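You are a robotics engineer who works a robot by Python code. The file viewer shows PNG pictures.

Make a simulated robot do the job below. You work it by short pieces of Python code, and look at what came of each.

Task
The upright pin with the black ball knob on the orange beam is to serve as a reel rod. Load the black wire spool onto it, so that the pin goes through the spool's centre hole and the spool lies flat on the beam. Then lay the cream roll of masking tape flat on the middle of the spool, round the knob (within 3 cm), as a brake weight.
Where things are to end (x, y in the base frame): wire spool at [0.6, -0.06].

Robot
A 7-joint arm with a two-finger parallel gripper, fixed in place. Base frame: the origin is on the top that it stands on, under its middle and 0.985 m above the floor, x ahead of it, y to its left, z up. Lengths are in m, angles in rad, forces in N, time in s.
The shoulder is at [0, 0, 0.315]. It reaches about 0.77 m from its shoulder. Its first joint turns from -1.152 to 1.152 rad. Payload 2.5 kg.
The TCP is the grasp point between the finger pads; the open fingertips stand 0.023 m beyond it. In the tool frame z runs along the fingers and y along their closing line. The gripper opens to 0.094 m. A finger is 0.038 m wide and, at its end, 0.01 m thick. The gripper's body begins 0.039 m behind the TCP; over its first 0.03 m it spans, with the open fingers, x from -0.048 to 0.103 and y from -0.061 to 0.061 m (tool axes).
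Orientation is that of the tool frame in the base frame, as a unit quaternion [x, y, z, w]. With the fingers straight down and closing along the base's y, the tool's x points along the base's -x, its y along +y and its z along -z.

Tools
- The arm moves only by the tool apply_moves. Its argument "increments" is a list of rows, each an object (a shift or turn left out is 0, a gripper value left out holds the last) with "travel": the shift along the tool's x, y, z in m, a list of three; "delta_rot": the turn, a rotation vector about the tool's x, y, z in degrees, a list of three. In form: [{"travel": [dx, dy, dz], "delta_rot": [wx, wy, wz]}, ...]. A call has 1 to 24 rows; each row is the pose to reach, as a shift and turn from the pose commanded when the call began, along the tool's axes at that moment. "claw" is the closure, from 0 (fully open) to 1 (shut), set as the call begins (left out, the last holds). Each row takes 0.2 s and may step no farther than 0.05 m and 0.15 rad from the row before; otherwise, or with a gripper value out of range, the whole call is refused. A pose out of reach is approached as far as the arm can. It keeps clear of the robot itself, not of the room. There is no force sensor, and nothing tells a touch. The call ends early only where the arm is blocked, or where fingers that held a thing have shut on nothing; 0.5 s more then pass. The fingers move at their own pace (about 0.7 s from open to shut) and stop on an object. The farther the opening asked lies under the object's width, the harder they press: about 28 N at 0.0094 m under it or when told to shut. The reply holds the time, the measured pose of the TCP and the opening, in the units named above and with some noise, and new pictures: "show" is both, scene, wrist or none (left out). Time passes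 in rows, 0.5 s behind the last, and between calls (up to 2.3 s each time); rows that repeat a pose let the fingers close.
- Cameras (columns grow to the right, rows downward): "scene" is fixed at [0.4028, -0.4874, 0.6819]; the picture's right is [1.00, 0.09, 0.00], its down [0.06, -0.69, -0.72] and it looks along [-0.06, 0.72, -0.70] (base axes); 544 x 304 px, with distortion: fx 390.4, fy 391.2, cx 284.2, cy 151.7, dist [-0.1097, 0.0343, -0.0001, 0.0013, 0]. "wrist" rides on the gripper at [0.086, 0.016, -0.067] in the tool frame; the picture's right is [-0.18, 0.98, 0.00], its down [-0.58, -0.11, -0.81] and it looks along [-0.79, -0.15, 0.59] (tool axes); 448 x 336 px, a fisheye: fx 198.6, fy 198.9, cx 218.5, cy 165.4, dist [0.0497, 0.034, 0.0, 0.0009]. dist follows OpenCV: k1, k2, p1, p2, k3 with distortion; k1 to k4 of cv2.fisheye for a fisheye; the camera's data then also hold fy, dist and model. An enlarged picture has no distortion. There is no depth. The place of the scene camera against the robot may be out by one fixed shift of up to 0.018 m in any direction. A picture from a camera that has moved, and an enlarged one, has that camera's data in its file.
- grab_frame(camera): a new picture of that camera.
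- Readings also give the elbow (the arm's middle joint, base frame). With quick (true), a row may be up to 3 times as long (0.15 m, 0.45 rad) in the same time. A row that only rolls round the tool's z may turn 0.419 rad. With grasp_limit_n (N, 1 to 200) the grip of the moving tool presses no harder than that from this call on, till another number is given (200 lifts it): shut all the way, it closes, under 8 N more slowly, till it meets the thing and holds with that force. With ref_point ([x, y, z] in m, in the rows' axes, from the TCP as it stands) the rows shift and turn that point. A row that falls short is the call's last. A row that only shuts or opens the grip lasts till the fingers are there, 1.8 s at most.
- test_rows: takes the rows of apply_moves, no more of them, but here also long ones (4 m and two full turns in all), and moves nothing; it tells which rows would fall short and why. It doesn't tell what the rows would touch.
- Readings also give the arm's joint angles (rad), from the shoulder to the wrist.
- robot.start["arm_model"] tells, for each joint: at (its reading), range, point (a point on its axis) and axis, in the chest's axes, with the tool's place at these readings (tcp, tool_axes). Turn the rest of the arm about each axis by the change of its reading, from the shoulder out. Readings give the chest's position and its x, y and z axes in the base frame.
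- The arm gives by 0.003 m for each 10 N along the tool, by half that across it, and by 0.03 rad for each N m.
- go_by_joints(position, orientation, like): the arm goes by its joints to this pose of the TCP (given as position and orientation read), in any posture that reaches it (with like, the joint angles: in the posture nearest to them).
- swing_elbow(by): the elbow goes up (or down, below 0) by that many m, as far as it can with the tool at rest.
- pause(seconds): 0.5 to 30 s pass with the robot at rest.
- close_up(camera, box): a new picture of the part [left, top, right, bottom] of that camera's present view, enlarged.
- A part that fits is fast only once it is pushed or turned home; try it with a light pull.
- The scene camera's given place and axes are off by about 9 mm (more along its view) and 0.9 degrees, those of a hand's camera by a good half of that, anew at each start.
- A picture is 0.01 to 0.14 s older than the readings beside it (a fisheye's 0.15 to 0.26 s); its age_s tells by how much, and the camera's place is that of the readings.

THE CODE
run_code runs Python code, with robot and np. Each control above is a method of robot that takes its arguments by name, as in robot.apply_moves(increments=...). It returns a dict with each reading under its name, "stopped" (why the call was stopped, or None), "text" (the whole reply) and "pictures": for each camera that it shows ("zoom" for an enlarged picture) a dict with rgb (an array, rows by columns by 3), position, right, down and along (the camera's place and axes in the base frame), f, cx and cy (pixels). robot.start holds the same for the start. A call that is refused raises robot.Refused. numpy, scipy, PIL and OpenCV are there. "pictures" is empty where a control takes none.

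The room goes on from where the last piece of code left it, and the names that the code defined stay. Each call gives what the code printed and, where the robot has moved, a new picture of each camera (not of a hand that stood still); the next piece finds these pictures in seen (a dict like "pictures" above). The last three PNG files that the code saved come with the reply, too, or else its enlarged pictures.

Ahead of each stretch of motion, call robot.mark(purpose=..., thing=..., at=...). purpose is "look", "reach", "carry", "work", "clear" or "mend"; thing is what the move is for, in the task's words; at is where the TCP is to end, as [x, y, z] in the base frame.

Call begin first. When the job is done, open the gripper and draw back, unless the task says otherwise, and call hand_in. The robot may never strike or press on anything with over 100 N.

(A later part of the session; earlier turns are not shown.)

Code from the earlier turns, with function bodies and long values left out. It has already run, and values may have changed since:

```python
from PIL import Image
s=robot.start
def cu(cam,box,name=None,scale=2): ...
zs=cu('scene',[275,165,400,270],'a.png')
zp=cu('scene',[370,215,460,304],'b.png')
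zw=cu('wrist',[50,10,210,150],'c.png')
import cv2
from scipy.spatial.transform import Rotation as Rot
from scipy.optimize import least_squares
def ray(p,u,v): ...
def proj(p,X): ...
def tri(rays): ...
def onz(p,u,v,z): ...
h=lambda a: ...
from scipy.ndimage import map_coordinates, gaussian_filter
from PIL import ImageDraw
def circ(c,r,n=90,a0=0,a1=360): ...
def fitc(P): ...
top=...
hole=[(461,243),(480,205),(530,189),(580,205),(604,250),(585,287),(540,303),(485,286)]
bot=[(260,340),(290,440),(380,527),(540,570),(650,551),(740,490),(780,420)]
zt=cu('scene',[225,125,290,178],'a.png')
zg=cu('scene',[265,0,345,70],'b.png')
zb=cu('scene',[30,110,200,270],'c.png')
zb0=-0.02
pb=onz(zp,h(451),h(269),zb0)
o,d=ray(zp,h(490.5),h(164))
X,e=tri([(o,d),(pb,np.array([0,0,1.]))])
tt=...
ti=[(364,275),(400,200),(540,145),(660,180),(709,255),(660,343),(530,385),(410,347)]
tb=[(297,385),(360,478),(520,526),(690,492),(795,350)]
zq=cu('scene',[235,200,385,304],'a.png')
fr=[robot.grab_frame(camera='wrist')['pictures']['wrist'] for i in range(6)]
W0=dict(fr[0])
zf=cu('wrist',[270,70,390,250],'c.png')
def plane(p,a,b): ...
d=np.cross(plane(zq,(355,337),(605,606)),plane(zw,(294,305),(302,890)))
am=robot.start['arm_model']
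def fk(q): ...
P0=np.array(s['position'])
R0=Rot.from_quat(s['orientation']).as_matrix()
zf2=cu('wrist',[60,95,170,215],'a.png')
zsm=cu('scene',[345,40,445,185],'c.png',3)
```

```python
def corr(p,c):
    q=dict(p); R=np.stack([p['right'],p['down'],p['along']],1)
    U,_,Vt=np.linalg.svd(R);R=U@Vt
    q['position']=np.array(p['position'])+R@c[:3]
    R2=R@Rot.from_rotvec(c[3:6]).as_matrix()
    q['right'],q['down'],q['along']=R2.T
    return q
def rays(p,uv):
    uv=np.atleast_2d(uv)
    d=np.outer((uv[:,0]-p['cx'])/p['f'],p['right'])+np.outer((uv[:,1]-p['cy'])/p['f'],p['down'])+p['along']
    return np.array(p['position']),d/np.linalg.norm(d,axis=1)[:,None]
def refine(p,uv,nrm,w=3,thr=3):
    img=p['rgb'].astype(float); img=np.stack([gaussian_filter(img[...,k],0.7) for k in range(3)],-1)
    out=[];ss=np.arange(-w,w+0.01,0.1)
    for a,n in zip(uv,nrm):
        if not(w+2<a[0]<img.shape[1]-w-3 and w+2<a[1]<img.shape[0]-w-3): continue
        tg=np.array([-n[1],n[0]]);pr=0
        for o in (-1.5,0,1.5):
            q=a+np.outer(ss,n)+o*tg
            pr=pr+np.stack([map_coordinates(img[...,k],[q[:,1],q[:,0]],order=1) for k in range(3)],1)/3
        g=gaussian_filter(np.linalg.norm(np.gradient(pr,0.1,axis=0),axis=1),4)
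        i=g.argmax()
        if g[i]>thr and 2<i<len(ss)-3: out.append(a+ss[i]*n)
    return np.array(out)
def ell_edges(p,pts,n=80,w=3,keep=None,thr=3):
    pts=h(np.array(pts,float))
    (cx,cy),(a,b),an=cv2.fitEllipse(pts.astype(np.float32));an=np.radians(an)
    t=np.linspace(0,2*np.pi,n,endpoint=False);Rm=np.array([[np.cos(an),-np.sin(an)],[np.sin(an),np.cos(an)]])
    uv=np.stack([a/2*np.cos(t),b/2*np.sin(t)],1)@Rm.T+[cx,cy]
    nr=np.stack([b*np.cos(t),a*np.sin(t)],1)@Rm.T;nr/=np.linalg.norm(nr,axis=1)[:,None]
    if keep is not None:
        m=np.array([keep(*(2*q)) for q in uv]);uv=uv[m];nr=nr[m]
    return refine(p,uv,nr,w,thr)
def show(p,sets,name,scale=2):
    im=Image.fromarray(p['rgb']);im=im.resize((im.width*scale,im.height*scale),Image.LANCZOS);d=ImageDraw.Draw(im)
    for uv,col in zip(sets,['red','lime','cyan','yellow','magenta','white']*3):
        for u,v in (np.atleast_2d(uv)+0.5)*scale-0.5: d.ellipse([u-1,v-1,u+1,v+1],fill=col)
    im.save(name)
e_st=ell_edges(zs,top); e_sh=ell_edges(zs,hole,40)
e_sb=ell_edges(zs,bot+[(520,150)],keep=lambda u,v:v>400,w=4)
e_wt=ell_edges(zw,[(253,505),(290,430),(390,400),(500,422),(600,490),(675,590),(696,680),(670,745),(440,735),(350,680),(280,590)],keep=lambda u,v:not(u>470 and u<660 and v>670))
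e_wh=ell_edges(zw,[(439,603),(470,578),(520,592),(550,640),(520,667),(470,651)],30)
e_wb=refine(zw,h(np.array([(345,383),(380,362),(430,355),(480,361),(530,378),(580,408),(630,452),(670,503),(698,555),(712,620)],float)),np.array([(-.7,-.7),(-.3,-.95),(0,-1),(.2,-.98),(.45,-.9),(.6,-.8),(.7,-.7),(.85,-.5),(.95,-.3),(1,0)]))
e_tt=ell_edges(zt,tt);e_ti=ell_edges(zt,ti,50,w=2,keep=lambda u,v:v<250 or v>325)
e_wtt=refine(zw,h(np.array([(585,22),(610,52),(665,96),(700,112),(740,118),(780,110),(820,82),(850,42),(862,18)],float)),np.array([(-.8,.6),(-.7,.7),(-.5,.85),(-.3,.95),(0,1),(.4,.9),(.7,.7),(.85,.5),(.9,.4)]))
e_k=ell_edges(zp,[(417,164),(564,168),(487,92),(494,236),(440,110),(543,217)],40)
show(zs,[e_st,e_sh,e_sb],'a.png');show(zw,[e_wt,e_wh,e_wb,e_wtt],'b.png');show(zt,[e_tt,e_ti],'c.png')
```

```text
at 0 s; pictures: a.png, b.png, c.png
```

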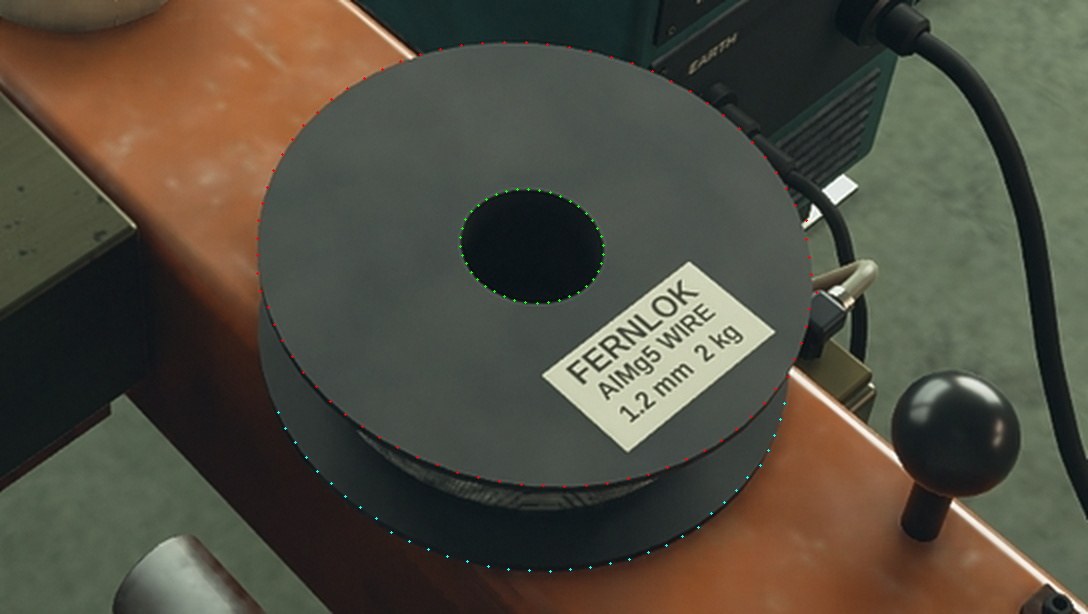

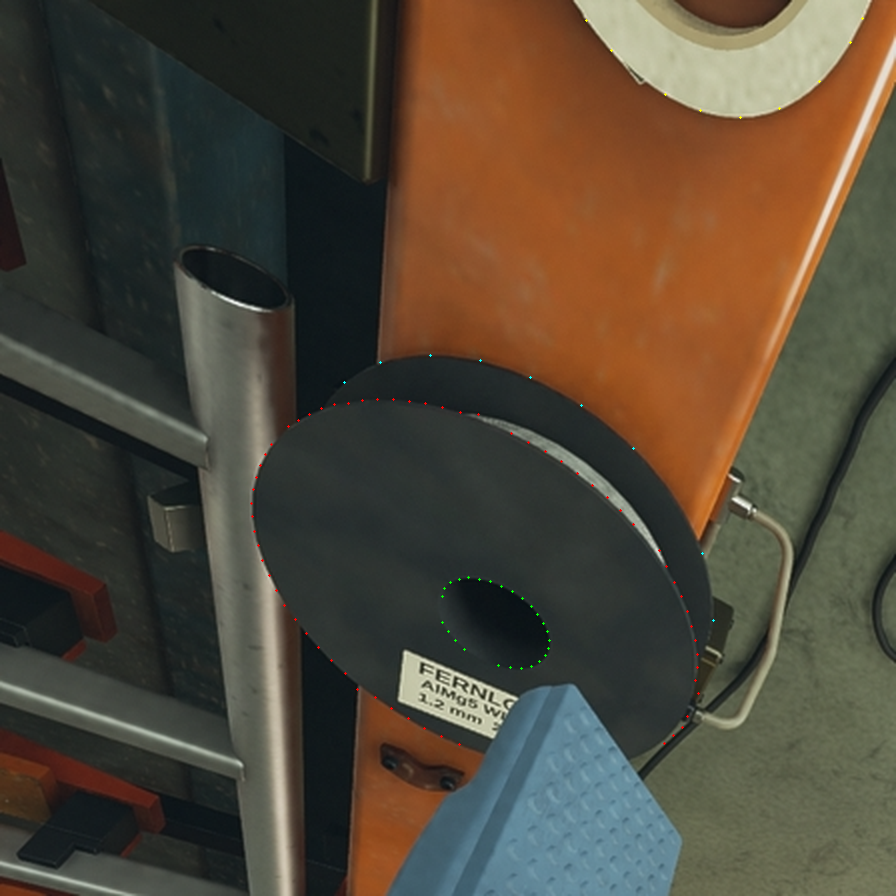

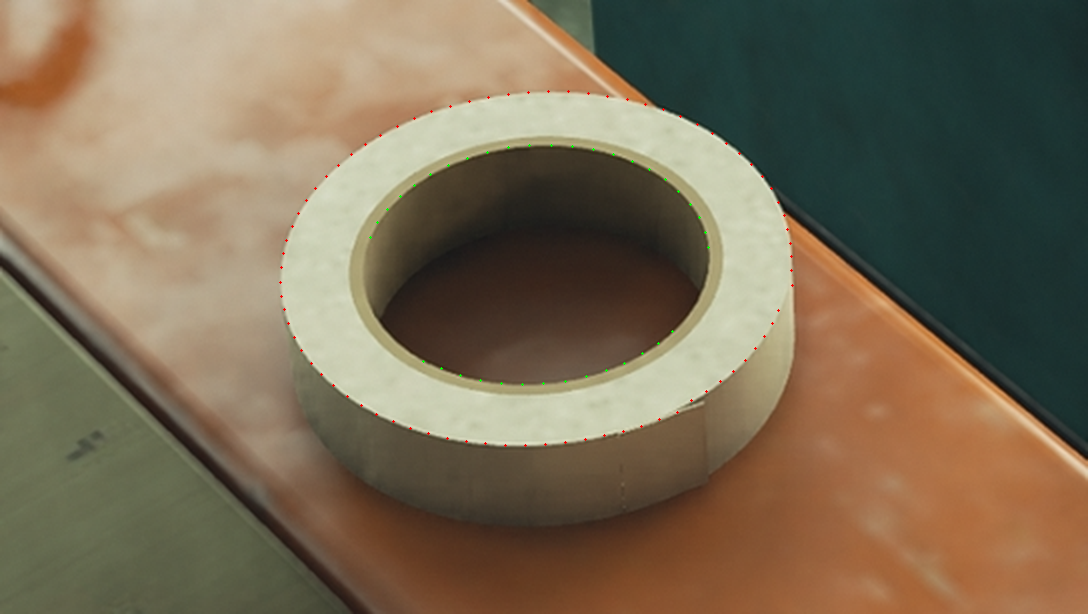

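```python
PAR=dict(cs=np.zeros(6),cw=np.zeros(6),sp=np.array([0.46,0.015]),zb=np.array([-0.01]),sd=np.array([0.1,0.026,0.055]),tp=np.array([0.265,0.218]),td=np.array([0.056,0.038,0.025]),kn=np.array([0.6,-0.055,0.047,0.02]),fg=np.array([0.019,0.0472,0.023]))
def pack(P): return np.concatenate([P[k] for k in P])
def unpack(x,P):
    o={};i=0
    for k in P: o[k]=x[i:i+len(P[k])];i+=len(P[k])
    return o
def rc(p,uv,c,r,sig=0.0004):
    o,d=rays(p,uv);X=o+d*((c[2]-o[2])/d[:,2])[:,None]
    return (np.hypot(X[:,0]-c[0],X[:,1]-c[1])-r)/sig
def rp(p,uv2,X,sig=1.0): return (proj(p,X)[0]-h(np.array(uv2,float)))/sig
def rsph(p,uv,c,r,sig=0.0003):
    o,d=rays(p,uv);return (np.linalg.norm(np.cross(c-o,d),axis=1)-r)/sig
def rtri(obs,sig=1.0):
    X,_=tri([ray(p,*h(np.array(uv,float))) for p,uv in obs]);return np.concatenate([rp(p,uv,X,sig) for p,uv in obs]),X
P0=np.array([0.3665,0.2524,0.3143]);R0=np.diag([-1.,1,-1])
def res0(P):
    S=lambda p:corr(p,P['cs']);W=lambda p:corr(p,P['cw']);zb_=P['zb'][0];R,rh,H=P['sd'];r=[]
    r+=[P['cs']/np.array([.012,.012,.015,.012,.012,.012]),P['cw']/np.array([.005,.005,.006,.008,.008,.008])]
    r+=[(P['sd']-[0.1,0.026,0.055])/[0.001,0.001,0.002],(P['fg']-[0.019,0.0472,0.023])/[0.0005,0.0003,0.0005]]
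    ct=np.r_[P['sp'],zb_+H];cb=np.r_[P['sp'],zb_]
    r+=[rc(S(zs),e_st,ct,R),rc(S(zs),e_sh,ct,rh),rc(S(zs),e_sb,cb,R),rc(W(zw),e_wt,ct,R,0.001),rc(W(zw),e_wh,ct,rh,0.001),rc(W(zw),e_wb,cb,R,0.0007)]
    tt_=np.r_[P['tp'],zb_+P['td'][2]]
    r+=[rc(S(zt),e_tt,tt_,P['td'][0]),rc(S(zt),e_ti,tt_,P['td'][1]),rc(S(zt),h(np.array(tb[1:4],float)),np.r_[P['tp'],zb_],P['td'][0]),rc(W(zw),e_wtt,tt_,P['td'][0],0.0007)]
    r+=[rsph(S(zp),e_k,P['kn'][:3],P['kn'][3]),rp(S(zp),(451,268),np.r_[P['kn'][:2],zb_],0.5)]
    for obs in [[(S(zs),(542,376)),(W(zf2),(329,113))],[(S(zs),(627,451)),(W(zf2),(320,198))],[(S(zsm),(973*2/3,79*2/3)),(W(zf),(776,316))],[(S(zsm),(903*2/3,559*2/3)),(W(zf),(490,125))],[(S(zsm),(839*2/3,602*2/3)),(W(zf),(460,88))],[(S(zp),(459,504)),(W(zf2),(400,337))],[(S(zp),(377,583)),(W(zf2),(304,302))]]:
        r.append(rtri(obs)[0])
    e,X=rtri([(S(zs),(136,228)),(W(zw),(372,181))],2);r+=[e,[X[2]/0.003]]
    a,b,c=P['fg']
    r+=[rp(W(zf),(218,139),P0+R0@[a,b,c]),rp(W(zf2),(609,169),P0+R0@[a,-b,c]),rp(W(zf2),(789,425),P0+R0@[-a,-b,c]),rp(W(zf),(188,345),P0+R0@[-a,b,c],3),rp(W(zf),(355,444),P0+R0@[a,b,-c],2),rp(W(zf2),(390,640),P0+R0@[a,-b,-c],2)]
    r+=[rp(S(zg),(487,512),P0+R0@[0,-0.056,0.0225],2)]
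    return np.concatenate([np.ravel(x) for x in r])
def solve(fn,P):
    o=least_squares(lambda x:fn(unpack(x,P)),pack(P),loss='soft_l1',x_scale=0.01)
    sd=unpack(np.sqrt(np.diag(np.linalg.inv(o.jac.T@o.jac))),P);Q=unpack(o.x,P)
    for k in Q: print(k,Q[k],'+-',sd[k])
    print('rms',np.sqrt(np.mean(o.fun**2)));return Q,o
PAR,o=solve(res0,PAR);print(o.fun[-50:])
```

```text
cs [ 0.0041 -0.0165 -0.0027 -0.0065 -0.0124  0.0084] +- [0.0025 0.0018 0.0051 0.0012 0.0027 0.0027]
cw [0.0022 0.0069 0.0078 0.0024 0.0058 0.0049] +- [0.0004 0.0003 0.0007 0.0026 0.0032 0.002 ]
sp [0.4578 0.0209] +- [0.0013 0.0017]
zb [-0.0013] +- [0.0021]
sd [0.0982 0.0253 0.0532] +- [0.0006 0.0002 0.0004]
tp [0.2634 0.2133] +- [0.0008 0.0007]
td [0.0549 0.0372 0.0253] +- [0.0003 0.0002 0.0006]
kn [ 0.5958 -0.0485  0.0556  0.0203] +- [0.002  0.0023 0.0019 0.0001]
fg [0.0184 0.0471 0.0254] +- [0.0002 0.0003 0.0002]
rms 0.8375129421232776
[ 1.3899 -1.3302 -0.3128  0.1273 -0.0387 -0.1178 -0.1308  0.2607 -0.0882 -0.2183 -0.2376  0.027  -0.0626 -0.0647 -0.0553 -0.2625  0.266   0.1612
  0.3052 -0.2642  0.2407  0.1432  0.3102  0.0017 -0.0007 -0.0009 -0.001  -0.1373  0.0501  0.0759  0.0812  0.3143 -0.0098 -0.3    -0.429  -0.0094
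 -0.2763 -0.0069 -0.1907 -0.4499 -0.5596  0.7946 -0.0278 -0.1995  0.4211 -0.5398  1.2652  0.2311  0.533  -0.276 ]
at 0 s; pictures: none, as the robot has not moved
```

```python
PAR['pb']=np.array([-0.027])
def res0(P):
    S=lambda p:corr(p,P['cs']);W=lambda p:corr(p,P['cw']);zb_=P['zb'][0];R,rh,H=P['sd'];r=[]
    r+=[P['cs']/np.array([.012,.012,.015,.012,.012,.012]),P['cw']/np.array([.005,.005,.006,.008,.008,.008])]
    r+=[(P['sd']-[0.1,0.026,0.055])/[0.001,0.001,0.002],(P['fg']-[0.019,0.0472,0.023])/[0.0005,0.0003,0.0005]]
    ct=np.r_[P['sp'],zb_+H];cb=np.r_[P['sp'],zb_]
    r+=[rc(S(zs),e_st,ct,R),rc(S(zs),e_sh,ct,rh),rc(S(zs),e_sb,cb,R),rc(W(zw),e_wt,ct,R,0.001),rc(W(zw),e_wh,ct,rh,0.001),rc(W(zw),e_wb,cb,R,0.0007)]
    tt_=np.r_[P['tp'],zb_+P['td'][2]]
    r+=[rc(S(zt),e_tt,tt_,P['td'][0]),rc(S(zt),e_ti,tt_,P['td'][1]),rc(S(zt),h(np.array(tb[1:4],float)),np.r_[P['tp'],zb_],P['td'][0]),rc(W(zw),e_wtt,tt_,P['td'][0],0.0007)]
    r+=[rsph(S(zp),e_k,P['kn'][:3],P['kn'][3]),rp(S(zp),(451,268),np.r_[P['kn'][:2],zb_],0.5)]
    for obs in [[(S(zs),(542,376)),(W(zf2),(329,113))],[(S(zs),(627,451)),(W(zf2),(320,198))],[(S(zsm),(973*2/3,79*2/3)),(W(zf),(776,316))],[(S(zsm),(903*2/3,559*2/3)),(W(zf),(490,125))],[(S(zsm),(839*2/3,602*2/3)),(W(zf),(460,88))],[(S(zp),(459,504)),(W(zf2),(400,337))],[(S(zp),(377,583)),(W(zf2),(304,302))]]:
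        r.append(rtri(obs)[0])
    e,X=rtri([(S(zs),(136,228)),(W(zw),(372,181))],2);r+=[e,[X[2]/0.003]]
    a,b,c=P['fg'];pb_=P['pb'][0]
    r+=[rp(W(zf),(218,139),P0+R0@[a,b,c]),rp(W(zf2),(609,169),P0+R0@[a,-b,c]),rp(W(zf2),(789,425),P0+R0@[-a,-b,c]),rp(W(zf),(188,345),P0+R0@[-a,b,c],3),rp(W(zf),(355,444),P0+R0@[a,b,pb_],2),rp(W(zf2),(390,640),P0+R0@[a,-b,pb_],2)]
    r+=[rp(S(zg),(487,512),P0+R0@[0,-0.056,0.0225],2)]
    return np.concatenate([np.ravel(x) for x in r])
PAR,o=solve(res0,PAR);print(o.fun[-20:])
def Rdown(yaw): return Rot.from_euler('z',yaw,degrees=True).as_matrix()@np.diag([-1.,1,-1])
CMD=[P0.copy(),R0.copy()]
def row(p,R):
    return dict(travel=(CMD[1].T@(np.array(p)-CMD[0])).tolist(),delta_rot=np.degrees(Rot.from_matrix(CMD[1].T@R).as_rotvec()).tolist())
for yaw in [45,-135,0,90]:
    R=Rdown(yaw);u=R[:,1]*(1 if yaw>-90 else -1)
    g=np.r_[PAR['sp'],0.06]+u*0.059;k=np.r_[PAR['kn'][:2],0.15]+u*0.059
    print(yaw,robot.test_rows(increments=[row(g+[0,0,0.06],R),row(g,R),row(g+[0,0,0.09],R),row(k,R),row(k-[0,0,0.06],R)])['text'])
```

```text
cs [ 0.0044 -0.0154 -0.0094 -0.0064 -0.0128  0.0079] +- [0.0026 0.0019 0.0055 0.0012 0.0027 0.0027]
cw [0.0022 0.009  0.0065 0.0041 0.0063 0.005 ] +- [0.0004 0.0006 0.0008 0.0026 0.0033 0.0021]
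sp [0.4587 0.0191] +- [0.0013 0.0017]
zb [-0.0023] +- [0.0022]
sd [0.0989 0.0255 0.0535] +- [0.0007 0.0002 0.0005]
tp [0.2628 0.2129] +- [0.0009 0.0007]
td [0.0553 0.0374 0.0253] +- [0.0004 0.0003 0.0005]
kn [ 0.5978 -0.0507  0.055   0.0204] +- [0.0021 0.0024 0.0019 0.0001]
fg [0.0184 0.0472 0.0231] +- [0.0002 0.0003 0.0005]
pb [-0.0279] +- [0.0007]
rms 0.8120276006658242
[ 0.1287  0.2694 -0.008  -0.2563 -0.3672 -0.3347 -0.3721 -0.0641 -0.0686 -0.5568 -0.5945  0.8659 -0.0496 -0.2013  0.6375 -0.4723  1.0205  0.4954
  0.3797  0.4051]
45 every row is in reach
-135 every row is in reach
0 every row is in reach
90 every row is in reach
at 0 s; pictures: scene, wrist
```

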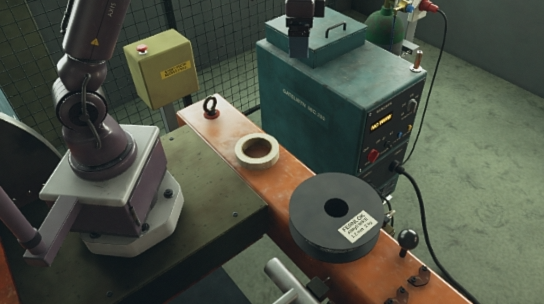

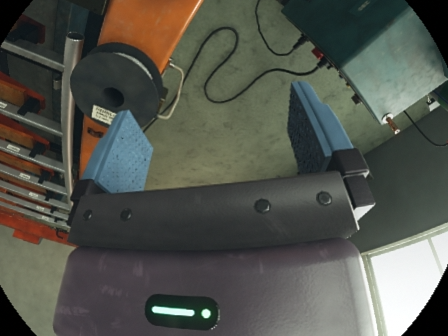

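```python
from scipy.spatial.transform import Slerp
from math import comb
def bez(ctrl,n=400):
    c=np.array(ctrl,float);k=len(c)-1;t=np.linspace(0,1,n)[:,None]
    return sum(comb(k,i)*t**i*(1-t)**(k-i)*c[i] for i in range(k+1))
def path(ctrl,R1,n,rot=(0,1),start=None):
    p0,Rs=start if start is not None else CMD
    B=bez([p0]+list(ctrl));L=np.r_[0,np.cumsum(np.linalg.norm(np.diff(B,axis=0),axis=1))]+np.arange(len(B))*1e-12
    sl=Slerp([0,1],Rot.from_matrix([Rs,R1]));out=[]
    for i in range(1,n+1):
        t=i/n;s_=3*t*t-2*t**3
        out.append((np.array([np.interp(s_*L[-1],L,B[:,k]) for k in range(3)]),sl(np.clip((s_-rot[0])/(rot[1]-rot[0]),0,1)).as_matrix()))
    return out
LOG=[]
def go(poses,**kw):
    r=robot.apply_moves(increments=[row(p,R) for p,R in poses],**kw)
    CMD[0],CMD[1]=np.array(poses[-1][0]),np.array(poses[-1][1])
    LOG.append((CMD[0].copy(),CMD[1].copy(),r))
    print(r['text']);print('stopped',r['stopped'],'cmd',CMD[0],'err',np.array(r['position'])-CMD[0],'rot err deg',np.degrees((Rot.from_quat(r['orientation'])*Rot.from_matrix(CMD[1]).inv()).as_rotvec()))
    return r
RG=Rdown(45);U=RG[:,1]
G=np.r_[PAR['sp'],0.063]+U*0.057
robot.mark(purpose='reach',thing='black wire spool',at=G.tolist())
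H1=np.r_[G[:2],0.110]
r1=go(path([H1+[0,0,0.11],H1],RG,12,rot=(0,0.9)),claw=0)
```

```text
t: 2.9
position: [0.4169, 0.0584, 0.11]
orientation: [-0.383, 0.924, 0.002, 0.001]
grip_width: 0.0942
joint angles: [-0.084, 0.764, 0.066, 1.77, -0.073, 0.607, -0.593]
elbow: [0.2267, 0.0202, 0.5126]
joints allow a turn about the tool's z of: [4.363, -3.142]
chest position: [-0.0001, 0.0006, 0.3153]
chest axes: [[1.0, 0.0, 0.0], [0.0, 1.0, 0.0], [0.0, 0.0, 1.0]]
stopped None cmd [0.4184 0.0594 0.11  ] err [-0.0015 -0.001   0.    ] rot err deg [ 0.2555 -0.0182  0.0282]
at 3 s; pictures: scene, wrist
```

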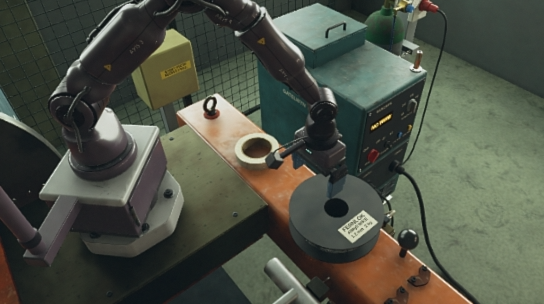

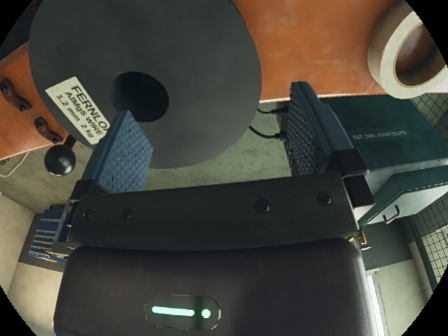

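```python
w1a=cu('wrist',[100,0,290,190],'a.png')
w1b=cu('wrist',[30,70,130,185],'b.png')
s1=cu('scene',[295,150,375,225],'c.png')
w1c=cu('wrist',[360,0,448,105])
print(r1['position'],r1['orientation'],fk(r1['joint angles'])[0])
```

```text
a.png {'position': array([0.344 , 0.0079, 0.1767]), 'right': array([-0.5646,  0.8254,  0.0041]), 'down': array([0.4875, 0.3294, 0.8086]), 'along': array([ 0.666 ,  0.4586, -0.5883]), 'f': 349.6, 'cx': 286.8, 'cy': 399.7, 'age_s': 0.25} (448, 448, 3)
b.png {'position': array([0.344 , 0.0079, 0.1767]), 'right': array([-0.5646,  0.8254,  0.0041]), 'down': array([0.4875, 0.3294, 0.8086]), 'along': array([ 0.666 ,  0.4586, -0.5883]), 'f': 515.1, 'cx': 691.5, 'cy': 365.1, 'age_s': 0.25} (448, 448, 3)
c.png {'position': array([ 0.4028, -0.4874,  0.6819]), 'right': array([0.996 , 0.0891, 0.    ]), 'down': array([ 0.0619, -0.6926, -0.7187]), 'along': array([-0.064 ,  0.7158, -0.6953]), 'f': 1587.0, 'cx': 63.8, 'cy': 6.9, 'age_s': 0.074} (307, 544, 3)
None {'position': array([0.344 , 0.0079, 0.1767]), 'right': array([-0.5646,  0.8254,  0.0041]), 'down': array([0.4875, 0.3294, 0.8086]), 'along': array([ 0.666 ,  0.4586, -0.5883]), 'f': 251.4, 'cx': -91.2, 'cy': 538.8, 'age_s': 0.25} (448, 448, 3)
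[0.4169, 0.0584, 0.11] [-0.383, 0.924, 0.002, 0.001] [0.4176 0.0575 0.1115]
at 3 s; pictures: a.png, b.png, c.png
```

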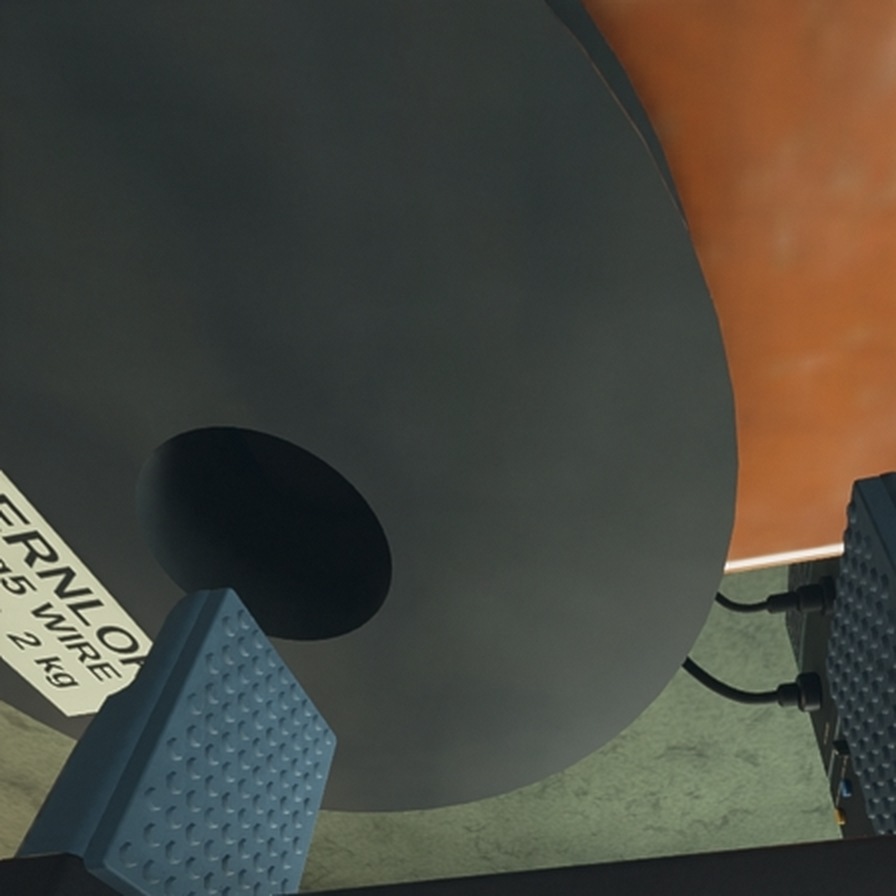

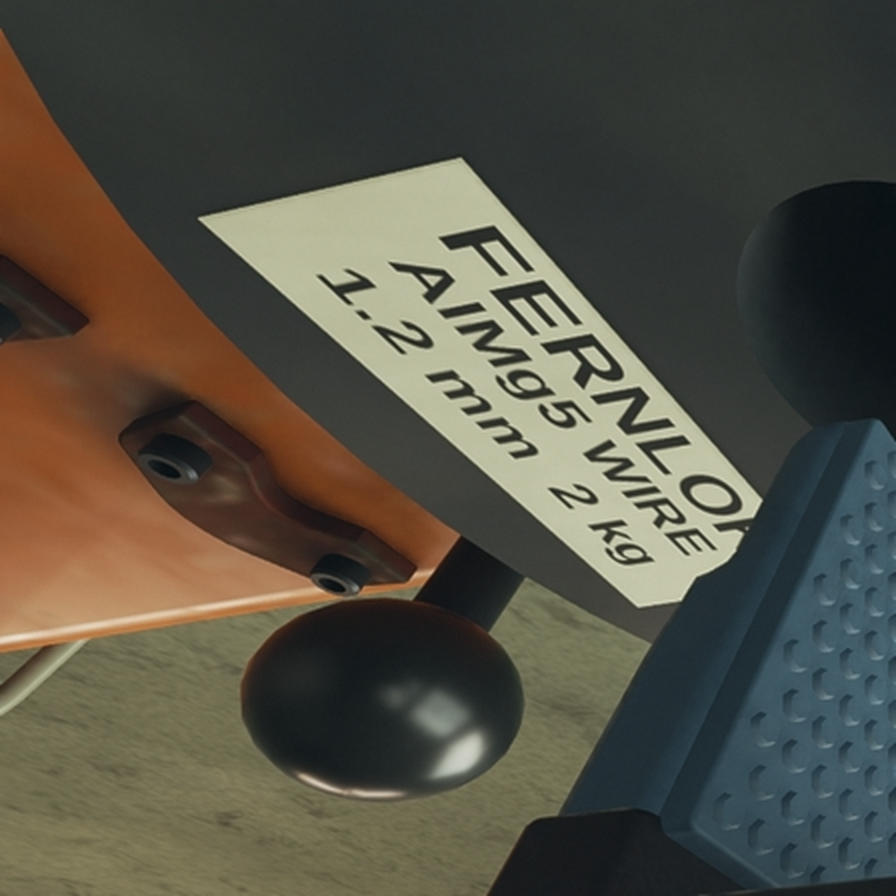

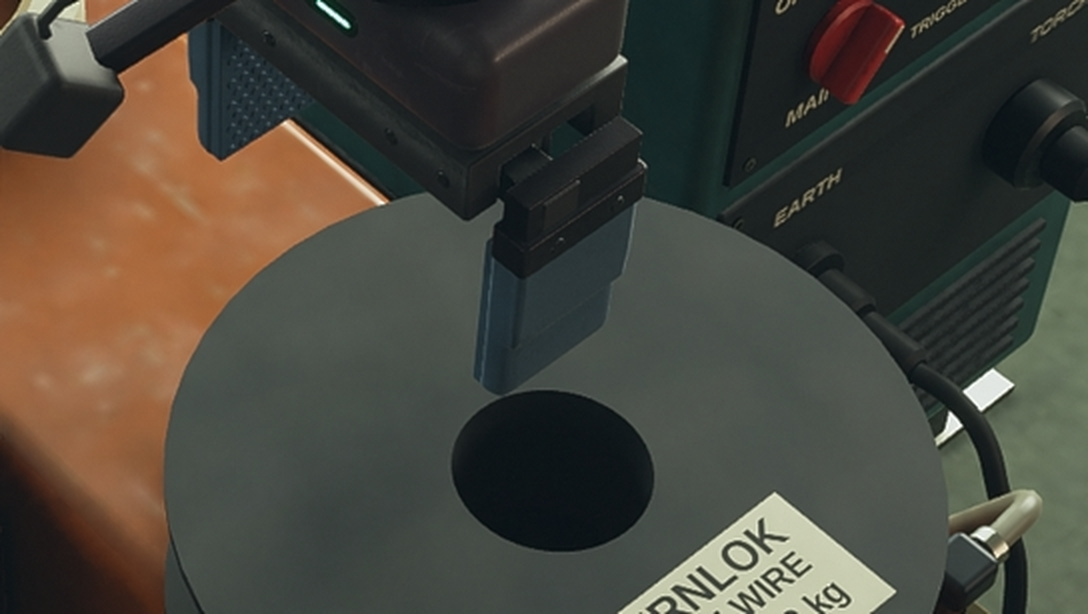

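```python
def circ_edges(p,pc,c,r,a0=0,a1=360,n=80,w=4,keep=None,thr=3):
    uv=proj(pc,circ(c,r,n,a0,a1));uv2=proj(pc,circ(c,r,n,a0+0.1,a1+0.1));tg=uv2-uv;tg/=np.linalg.norm(tg,axis=1)[:,None];nr=np.stack([tg[:,1],-tg[:,0]],1)
    if keep is not None:
        m=np.array([keep(*(2*q)) for q in uv]);uv=uv[m];nr=nr[m]
    return refine(p,uv,nr,w,thr)
ct=np.r_[PAR['sp'],PAR['zb'][0]+PAR['sd'][2]]
e1h=ell_edges(w1a,[(137,495),(165,442),(225,427),(310,455),(372,510),(392,570),(370,620),(315,640),(170,575)],40,keep=lambda u,v:not(180<u<280 and v>570),thr=2)
e1t=circ_edges(w1a,corr(w1a,PAR['cw']),ct,PAR['sd'][0],w=7,keep=lambda u,v:u>340 and v>250)
e1k=ell_edges(w1b,[(241,695),(280,625),(370,598),(524,703),(490,765),(385,799),(280,765)],40,keep=lambda u,v:not(u>400 and v<650))
e1t2=circ_edges(w1b,corr(w1b,PAR['cw']),ct,PAR['sd'][0],w=8,keep=lambda u,v:u<430)
e1tt=circ_edges(w1c,corr(w1c,PAR['cw']),np.r_[PAR['tp'],PAR['zb'][0]+PAR['td'][2]],PAR['td'][0],w=5)
show(w1a,[e1h,e1t],'a.png');show(w1b,[e1k,e1t2],'b.png');show(w1c,[e1tt],'c.png')
def toolpose(p):
    # tool pose implied by a wrist picture's given camera pose
    R=np.stack([p['right'],p['down'],p['along']],1)@RCT.T;U_,_,Vt=np.linalg.svd(R);R=U_@Vt
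    return np.array(p['position'])-R@PCT,R
Ra=Rot.from_quat(s['orientation']).as_matrix();Rb=Rot.from_quat(r1['orientation']).as_matrix()
for R_,p_,w_ in [(Ra,s['position'],zw),(Rb,r1['position'],w1a)]: print(R_.T@(w_['position']-np.array(p_)),(R_.T@np.stack([w_['right'],w_['down'],w_['along']],1)).T.ravel())
PCT=Rb.T@(w1a['position']-np.array(r1['position']));RCT=Rb.T@np.stack([w1a['right'],w1a['down'],w1a['along']],1)
def pert(p,tcp,d):
    q=dict(p);R=Rot.from_rotvec(d[3:]).as_matrix();q['position']=tcp+d[:3]+R@(p['position']-np.array(tcp))
    for k in('right','down','along'):q[k]=R@p[k]
    return q
PAR['v0']=np.zeros(6);PAR['v1']=np.zeros(6)
SV=np.array([.0006]*3+[.002]*3)
def res1(P):
    S=lambda p:corr(p,P['cs']);zb_=P['zb'][0];R,rh,H=P['sd'];r=[]
    W=lambda p:pert(corr(p,P['cw']),np.array(s['position']),P['v0'])
    W1=lambda p:pert(corr(p,P['cw']),np.array(r1['position']),P['v1'])
    T0=lambda x:np.array(s['position'])+P['v0'][:3]+Rot.from_rotvec(P['v0'][3:]).as_matrix()@Ra@x
    T1=lambda x:np.array(r1['position'])+P['v1'][:3]+Rot.from_rotvec(P['v1'][3:]).as_matrix()@Rb@x
    r+=[P['cs']/np.array([.012,.012,.015,.012,.012,.012]),P['cw']/np.array([.005,.005,.006,.008,.008,.008]),P['v0']/SV,P['v1']/SV]
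    r+=[(P['sd']-[0.1,0.026,0.055])/[0.001,0.001,0.002],(P['fg']-[0.019,0.0472,0.023])/[0.0005,0.0003,0.0005]]
    ct=np.r_[P['sp'],zb_+H];cb=np.r_[P['sp'],zb_]
    r+=[rc(S(zs),e_st,ct,R),rc(S(zs),e_sh,ct,rh),rc(S(zs),e_sb,cb,R),rc(W(zw),e_wt,ct,R,0.001),rc(W(zw),e_wh,ct,rh,0.001),rc(W(zw),e_wb,cb,R,0.0007)]
    tt_=np.r_[P['tp'],zb_+P['td'][2]]
    r+=[rc(S(zt),e_tt,tt_,P['td'][0]),rc(S(zt),e_ti,tt_,P['td'][1]),rc(S(zt),h(np.array(tb[1:4],float)),np.r_[P['tp'],zb_],P['td'][0]),rc(W(zw),e_wtt,tt_,P['td'][0],0.0007)]
    r+=[rsph(S(zp),e_k,P['kn'][:3],P['kn'][3]),rp(S(zp),(451,268),np.r_[P['kn'][:2],zb_],0.5)]
    r+=[rc(W1(w1a),e1h,ct,rh),rc(W1(w1a),e1t,ct,R),rc(W1(w1b),e1t2,ct,R),rsph(W1(w1b),e1k,P['kn'][:3],P['kn'][3]),rc(W1(w1c),e1tt,tt_,P['td'][0],0.001)]
    for obs in [[(S(zs),(542,376)),(W(zf2),(329,113)),(W1(w1b),(462,157))],[(S(zs),(627,451)),(W(zf2),(320,198)),(W1(w1b),(197,218))],[(S(zs),(775,333)),(W1(w1b),(638,607))],[(S(zsm),(973*2/3,79*2/3)),(W(zf),(776,316))],[(S(zsm),(903*2/3,559*2/3)),(W(zf),(490,125))],[(S(zsm),(839*2/3,602*2/3)),(W(zf),(460,88))],[(S(zp),(459,504)),(W(zf2),(400,337))],[(S(zp),(377,583)),(W(zf2),(304,302))],[(S(zp),(534,432)),(W1(w1b),(165,467))],[(S(zp),(608,358)),(W1(w1b),(333,583))]]:
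        r.append(rtri(obs)[0])
    e,X=rtri([(S(zs),(136,228)),(W(zw),(372,181))],2);r+=[e,[X[2]/0.003]]
    a,b,c=P['fg'];pb_=P['pb'][0]
    r+=[rp(W(zf),(218,139),T0([a,b,c])),rp(W(zf2),(609,169),T0([a,-b,c])),rp(W(zf2),(789,425),T0([-a,-b,c])),rp(W(zf),(188,345),T0([-a,b,c]),3),rp(W(zf),(355,444),T0([a,b,pb_]),2),rp(W(zf2),(390,640),T0([a,-b,pb_]),2)]
    r+=[rp(S(zg),(487,512),T0([0,-0.056,0.0225]),2),rp(S(s1),(221,160),T1([a,b,c])),rp(S(s1),(474,377),T1([a,-b,c]))]
    return np.concatenate([np.ravel(x) for x in r])
PAR,o=solve(res1,PAR);print(o.fun[-20:])
```

```text
[ 0.0873  0.017  -0.0665] [-0.1817  0.9834 -0.     -0.5822 -0.1076 -0.8058 -0.7924 -0.1464  0.5921]
[ 0.087   0.0161 -0.0669] [-0.1849  0.9828 -0.0006 -0.5803 -0.1097 -0.807  -0.7931 -0.1488  0.5905]
cs [ 0.0013 -0.0133 -0.0148 -0.007  -0.0088  0.0117] +- [0.0023 0.0023 0.0041 0.0012 0.0026 0.0024]
cw [ 0.0036  0.009   0.007   0.0029 -0.0024  0.0023] +- [0.0005 0.0005 0.0007 0.0024 0.0037 0.0023]
sp [0.4592 0.0148] +- [0.0008 0.0029]
zb [-0.0034] +- [0.0011]
sd [0.0993 0.0255 0.0539] +- [0.0004 0.0001 0.0004]
tp [0.2635 0.2108] +- [0.0009 0.003 ]
td [0.0555 0.0376 0.0251] +- [0.0002 0.0002 0.0004]
kn [ 0.5988 -0.055   0.0528  0.0205] +- [0.0013 0.0031 0.001  0.0001]
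fg [0.0183 0.0472 0.023 ] +- [0.0002 0.0002 0.0005]
pb [-0.0279] +- [0.0006]
v0 [ 0.0004 -0.0022  0.0002  0.0049 -0.0007  0.0003] +- [0.0006 0.003  0.0006 0.0034 0.0019 0.0016]
v1 [-0.0004  0.002  -0.0002 -0.0175 -0.0004  0.0001] +- [0.0006 0.0029 0.0006 0.004  0.0019 0.0016]
rms 1.678842484080463
[-0.3875 -0.7082  0.1936  0.2362  0.1433 -0.5718 -0.4393  0.3965  0.2417 -0.0734  0.1818  0.0526 -0.1262 -0.1511  0.1198  0.1113  0.4055  2.5021
 -0.152  -1.1128]
at 3 s; pictures: a.png, b.png, c.png
```

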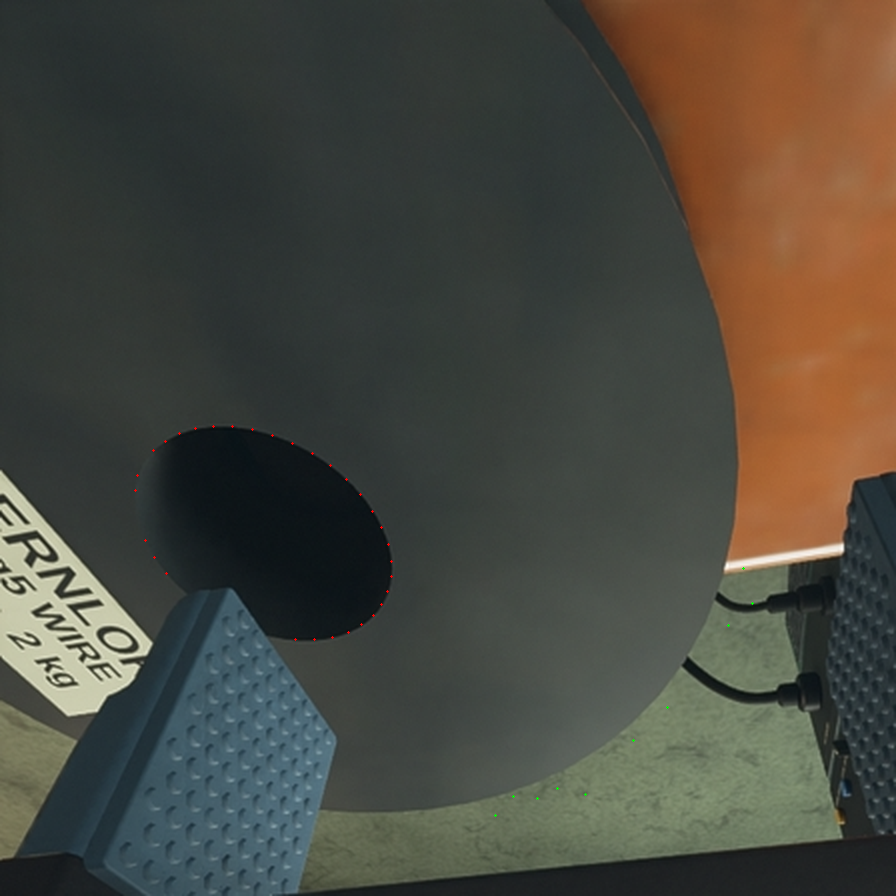

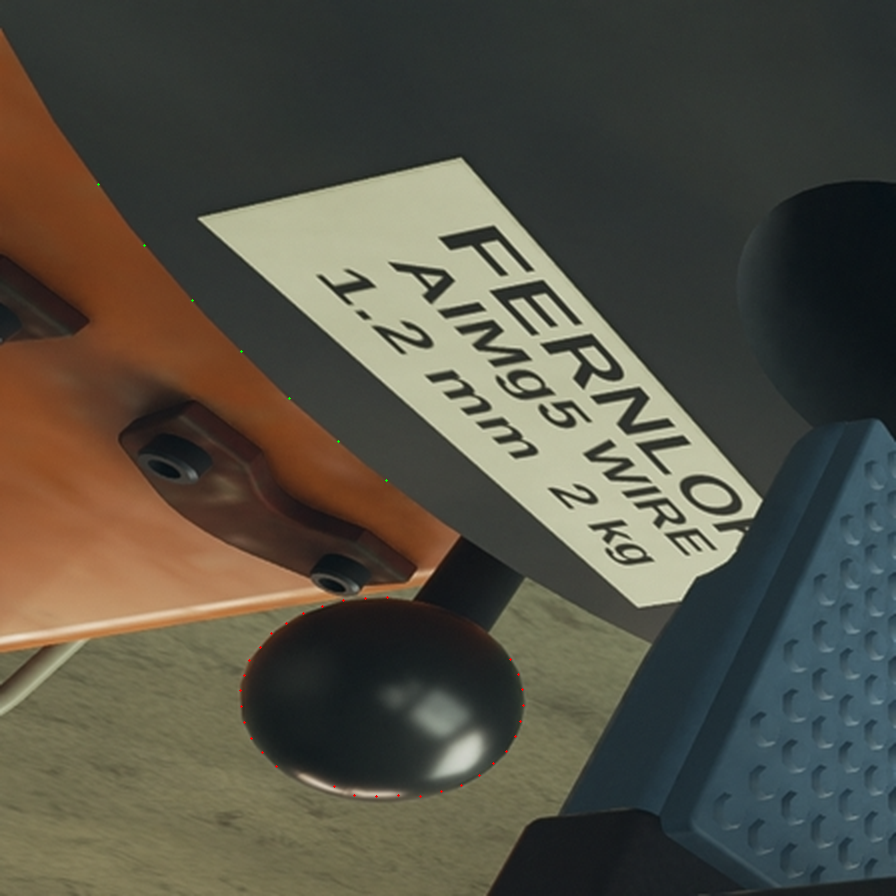

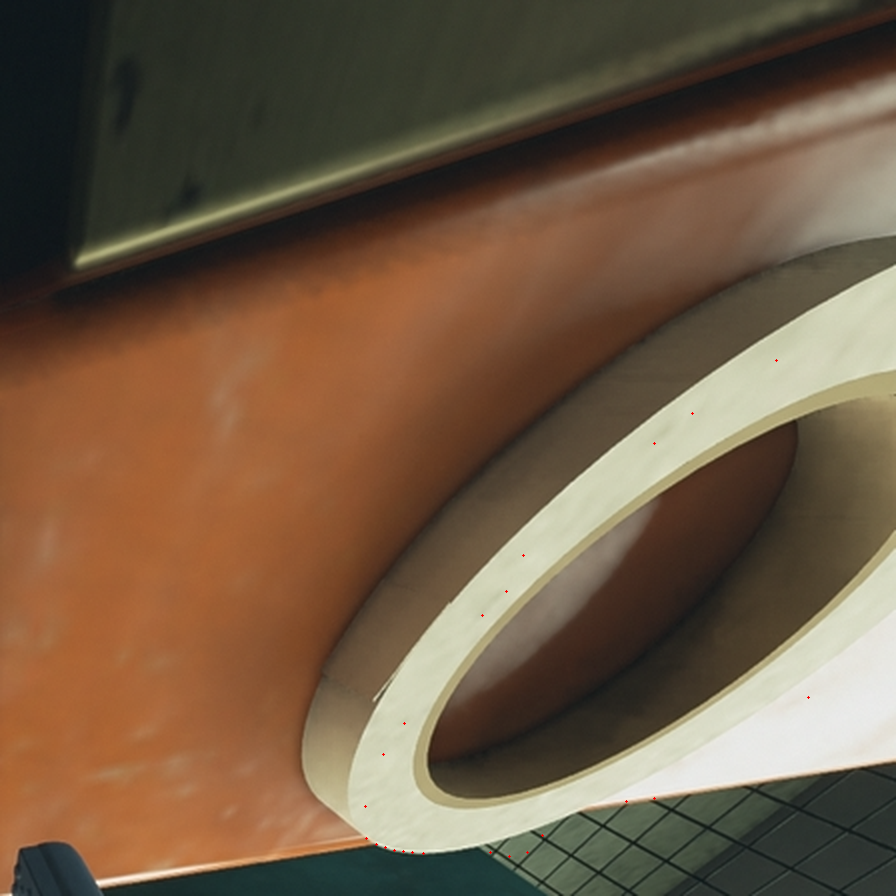

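```python
def poly_edges(p,pts,w=4,thr=3):
    uv=h(np.array(pts,float));tg=np.gradient(uv,axis=0);tg/=np.linalg.norm(tg,axis=1)[:,None]
    return refine(p,uv,np.stack([tg[:,1],-tg[:,0]],1),w,thr)
e1t=poly_edges(w1a,[(698,255),(718,320),(733,395),(738,465),(733,530),(716,594),(698,635),(665,688),(620,733),(570,767),(510,793),(440,808),(370,812)])
e1tt=poly_edges(w1c,[(870,278),(780,329),(690,391),(600,462),(520,534),(470,583),(360,745),(348,800),(375,843),(420,853),(480,845),(560,818)])
print(len(e1t),len(e1tt))
PAR,o=solve(res1,PAR);print(o.fun[-70:])
print(np.degrees(Rot.from_matrix(fk(r1['joint angles'])[1]@RG.T).as_rotvec()))
```

```text
13 12
cs [ 0.0024 -0.0115 -0.0257 -0.0063 -0.0105  0.01  ] +- [0.0024 0.0015 0.0041 0.0012 0.0027 0.0025]
cw [0.0031 0.0096 0.0032 0.0004 0.0024 0.0049] +- [0.0004 0.0006 0.0011 0.0022 0.0032 0.002 ]
sp [0.4606 0.0136] +- [0.001  0.0013]
zb [-0.0068] +- [0.0013]
sd [0.1007 0.026  0.0547] +- [0.0005 0.0001 0.0004]
tp [0.2616 0.2119] +- [0.0011 0.0013]
td [0.0563 0.0381 0.0257] +- [0.0003 0.0002 0.0005]
kn [ 0.6023 -0.0571  0.0507  0.0209] +- [0.0014 0.0017 0.0012 0.0001]
fg [0.0189 0.0485 0.0231] +- [0.0002 0.0005 0.0005]
pb [-0.0294] +- [0.0007]
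v0 [ 0.0005 -0.0009 -0.0001  0.0019  0.0005  0.0001] +- [0.0008 0.0012 0.0006 0.0022 0.0018 0.0016]
v1 [-0.0005  0.0009  0.0002 -0.     -0.0019  0.0005] +- [0.0008 0.0012 0.0006 0.0017 0.0023 0.0016]
rms 0.8486630943787086
[ 0.185  -0.0168  0.057   0.1773 -0.1775  0.1467 -0.2945 -1.225  -0.4465  0.2957 -0.0725 -0.2603 -0.3803 -0.1011  0.2869  0.1992 -0.3059 -0.3187
 -0.6528  0.0834 -0.1931 -0.1993 -0.1705 -0.1646  0.1671  0.1012  0.1915 -0.1626  0.1485  0.0883  0.191   0.2005 -0.0831 -0.1031 -0.1188  0.0249
 -0.0091 -0.0137 -0.0147  0.0126 -0.0141 -0.0154 -0.0259 -0.011   0.0147  0.0123  0.0218  0.283  -0.009  -0.2699 -0.3856 -1.8436 -0.9894  0.0896
 -0.125  -0.8352 -0.6429  0.188  -0.1735 -0.214  -0.2335 -0.0262  0.6888  0.3689  0.6199  1.0752 -2.3054 -1.4657 -1.4395 -2.136 ]
[ 0.2552 -0.14   -0.0452]
at 3 s; pictures: none, as the robot has not moved
```

```python
def res1b(P):
    r=res1(P); r[28]=(P['fg'][1]-0.048)/0.001
    return r
PAR,o=solve(res1b,PAR);print(o.fun[-20:])
ct=np.r_[PAR['sp'],PAR['zb'][0]+PAR['sd'][2]]
print('spool top centre in tool frame',(Rot.from_rotvec(PAR['v1'][3:]).as_matrix()@Rb).T@(ct-np.array(r1['position'])-PAR['v1'][:3]))
W=lambda p:pert(corr(p,PAR['cw']),np.array(s['position']),PAR['v0'])
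S=lambda p:corr(p,PAR['cs'])
# finger profile on its side face
for uv in [(218,139),(243,134),(290,133),(305,148),(347,219),(380,226),(498,402)]:
    o_,d_=ray(corr(zf,PAR['cw']),*h(np.array(uv,float)));o_=Ra.T@(o_-s['position']);d_=Ra.T@d_
    print(uv,o_+d_*(0.019-o_[0])/d_[0])
nn=np.array([.7071,.7071,0]);tv=np.array([.7071,-.7071,0]);K=PAR['kn'][:3]
for nm,uv,z in [('far edge',(700,416),0),('far edge',(380,152),0),('bolt',(534,432),0.014),('bolt',(608,358),0.014),('bolt',(459,504),0.014)]:
    X=onz(S(zp),*h(np.array(uv,float)),PAR['zb'][0]+z)-K;print(nm,X@tv,X@nn)
W1=lambda p:pert(corr(p,PAR['cw']),np.array(r1['position']),PAR['v1'])
print(rtri([(S(zp),(534,432)),(W1(w1b),(165,467))])[1])
```

```text
cs [ 0.002  -0.0117 -0.0285 -0.0063 -0.0106  0.01  ] +- [0.0023 0.0014 0.004  0.0012 0.0026 0.0024]
cw [ 0.0031  0.0098  0.0022 -0.      0.0024  0.0048] +- [0.0004 0.0006 0.001  0.0022 0.0031 0.002 ]
sp [0.4604 0.0131] +- [0.0009 0.0012]
zb [-0.0066] +- [0.0012]
sd [0.1009 0.0261 0.0548] +- [0.0005 0.0001 0.0004]
tp [0.2609 0.2119] +- [0.001  0.0012]
td [0.0565 0.0382 0.0258] +- [0.0003 0.0002 0.0005]
kn [ 0.6025 -0.0578  0.0509  0.0209] +- [0.0013 0.0016 0.0011 0.0001]
fg [0.019  0.049  0.0232] +- [0.0002 0.0004 0.0005]
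pb [-0.0298] +- [0.0007]
v0 [ 0.0005 -0.0008  0.      0.0017  0.0004  0.0001] +- [0.0007 0.0011 0.0006 0.0021 0.0018 0.0016]
v1 [-0.0005  0.0008  0.0001 -0.0001 -0.0016  0.0004] +- [0.0007 0.0011 0.0006 0.0016 0.0022 0.0016]
rms 0.8279894219829007
[-0.4035 -1.8123 -0.6131  0.1174 -0.1979 -0.763  -0.7634  0.1041 -0.0782 -0.2349 -0.0338 -0.039   0.7172  0.3171  0.9681  1.7285 -2.172  -1.3961
 -0.449  -1.3125]
spool top centre in tool frame [ 0.0019 -0.0639  0.0618]
(218, 139) [0.019  0.0492 0.0233]
(243, 134) [0.019  0.0525 0.0234]
(290, 133) [0.019  0.058  0.0218]
(305, 148) [0.019  0.0587 0.0179]
(347, 219) [0.019  0.0588 0.0026]
(380, 226) [0.019  0.0617 0.0004]
(498, 402) [ 0.019   0.0624 -0.0268]
far edge 0.07973468568650573 0.015938785015374365
far edge -0.04081900829513748 0.016219578365857662
bolt 0.0532929656010763 -0.03428767385174165
bolt 0.05308860759689705 0.0019538316792867424
bolt 0.05293097810451573 -0.06873472652396977
[ 0.617 -0.118  0.004]
at 3 s; pictures: none, as the robot has not moved
```

```python
G=np.r_[PAR['sp'],0.0562]+U*0.058+[0.0015,0.0004,0]
robot.mark(purpose='reach',thing='black wire spool',at=G.tolist())
r2=go(path([G+[0,0,0.04],G+[0,0,0.03],G],RG,6))
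w2=cu('wrist',[70,50,200,200],'a.png')
s2=cu('scene',[295,165,375,235],'b.png')
```

```text
t: 4.3
position: [0.4212, 0.0545, 0.056]
orientation: [-0.383, 0.924, 0.002, 0.001]
grip_width: 0.0942
joint angles: [-0.082, 0.916, 0.058, 1.719, -0.086, 0.506, -0.593]
elbow: [0.2577, 0.0222, 0.4759]
joints allow a turn about the tool's z of: [4.538, -3.142]
chest position: [-0.0001, 0.0006, 0.3153]
chest axes: [[1.0, 0.0, 0.0], [0.0, 1.0, 0.0], [0.0, 0.0, 1.0]]
stopped None cmd [0.4209 0.0545 0.0562] err [ 0.0003  0.     -0.0002] rot err deg [ 0.2555 -0.0182  0.0282]
a.png {'position': array([0.3478, 0.0053, 0.1221]), 'right': array([-0.5636,  0.826 ,  0.004 ]), 'down': array([0.4897, 0.3302, 0.807 ]), 'along': array([ 0.6652,  0.4569, -0.5906]), 'f': 463.7, 'cx': 472.5, 'cy': 352.0, 'age_s': 0.233} (448, 448, 3)
b.png {'position': array([ 0.4028, -0.4874,  0.6819]), 'right': array([0.996 , 0.0891, 0.    ]), 'down': array([ 0.0619, -0.6926, -0.7187]), 'along': array([-0.064 ,  0.7158, -0.6953]), 'f': 1696.4, 'cx': 49.3, 'cy': -57.8, 'age_s': 0.09} (307, 544, 3)
at 4 s; pictures: scene, wrist, a.png, b.png
```

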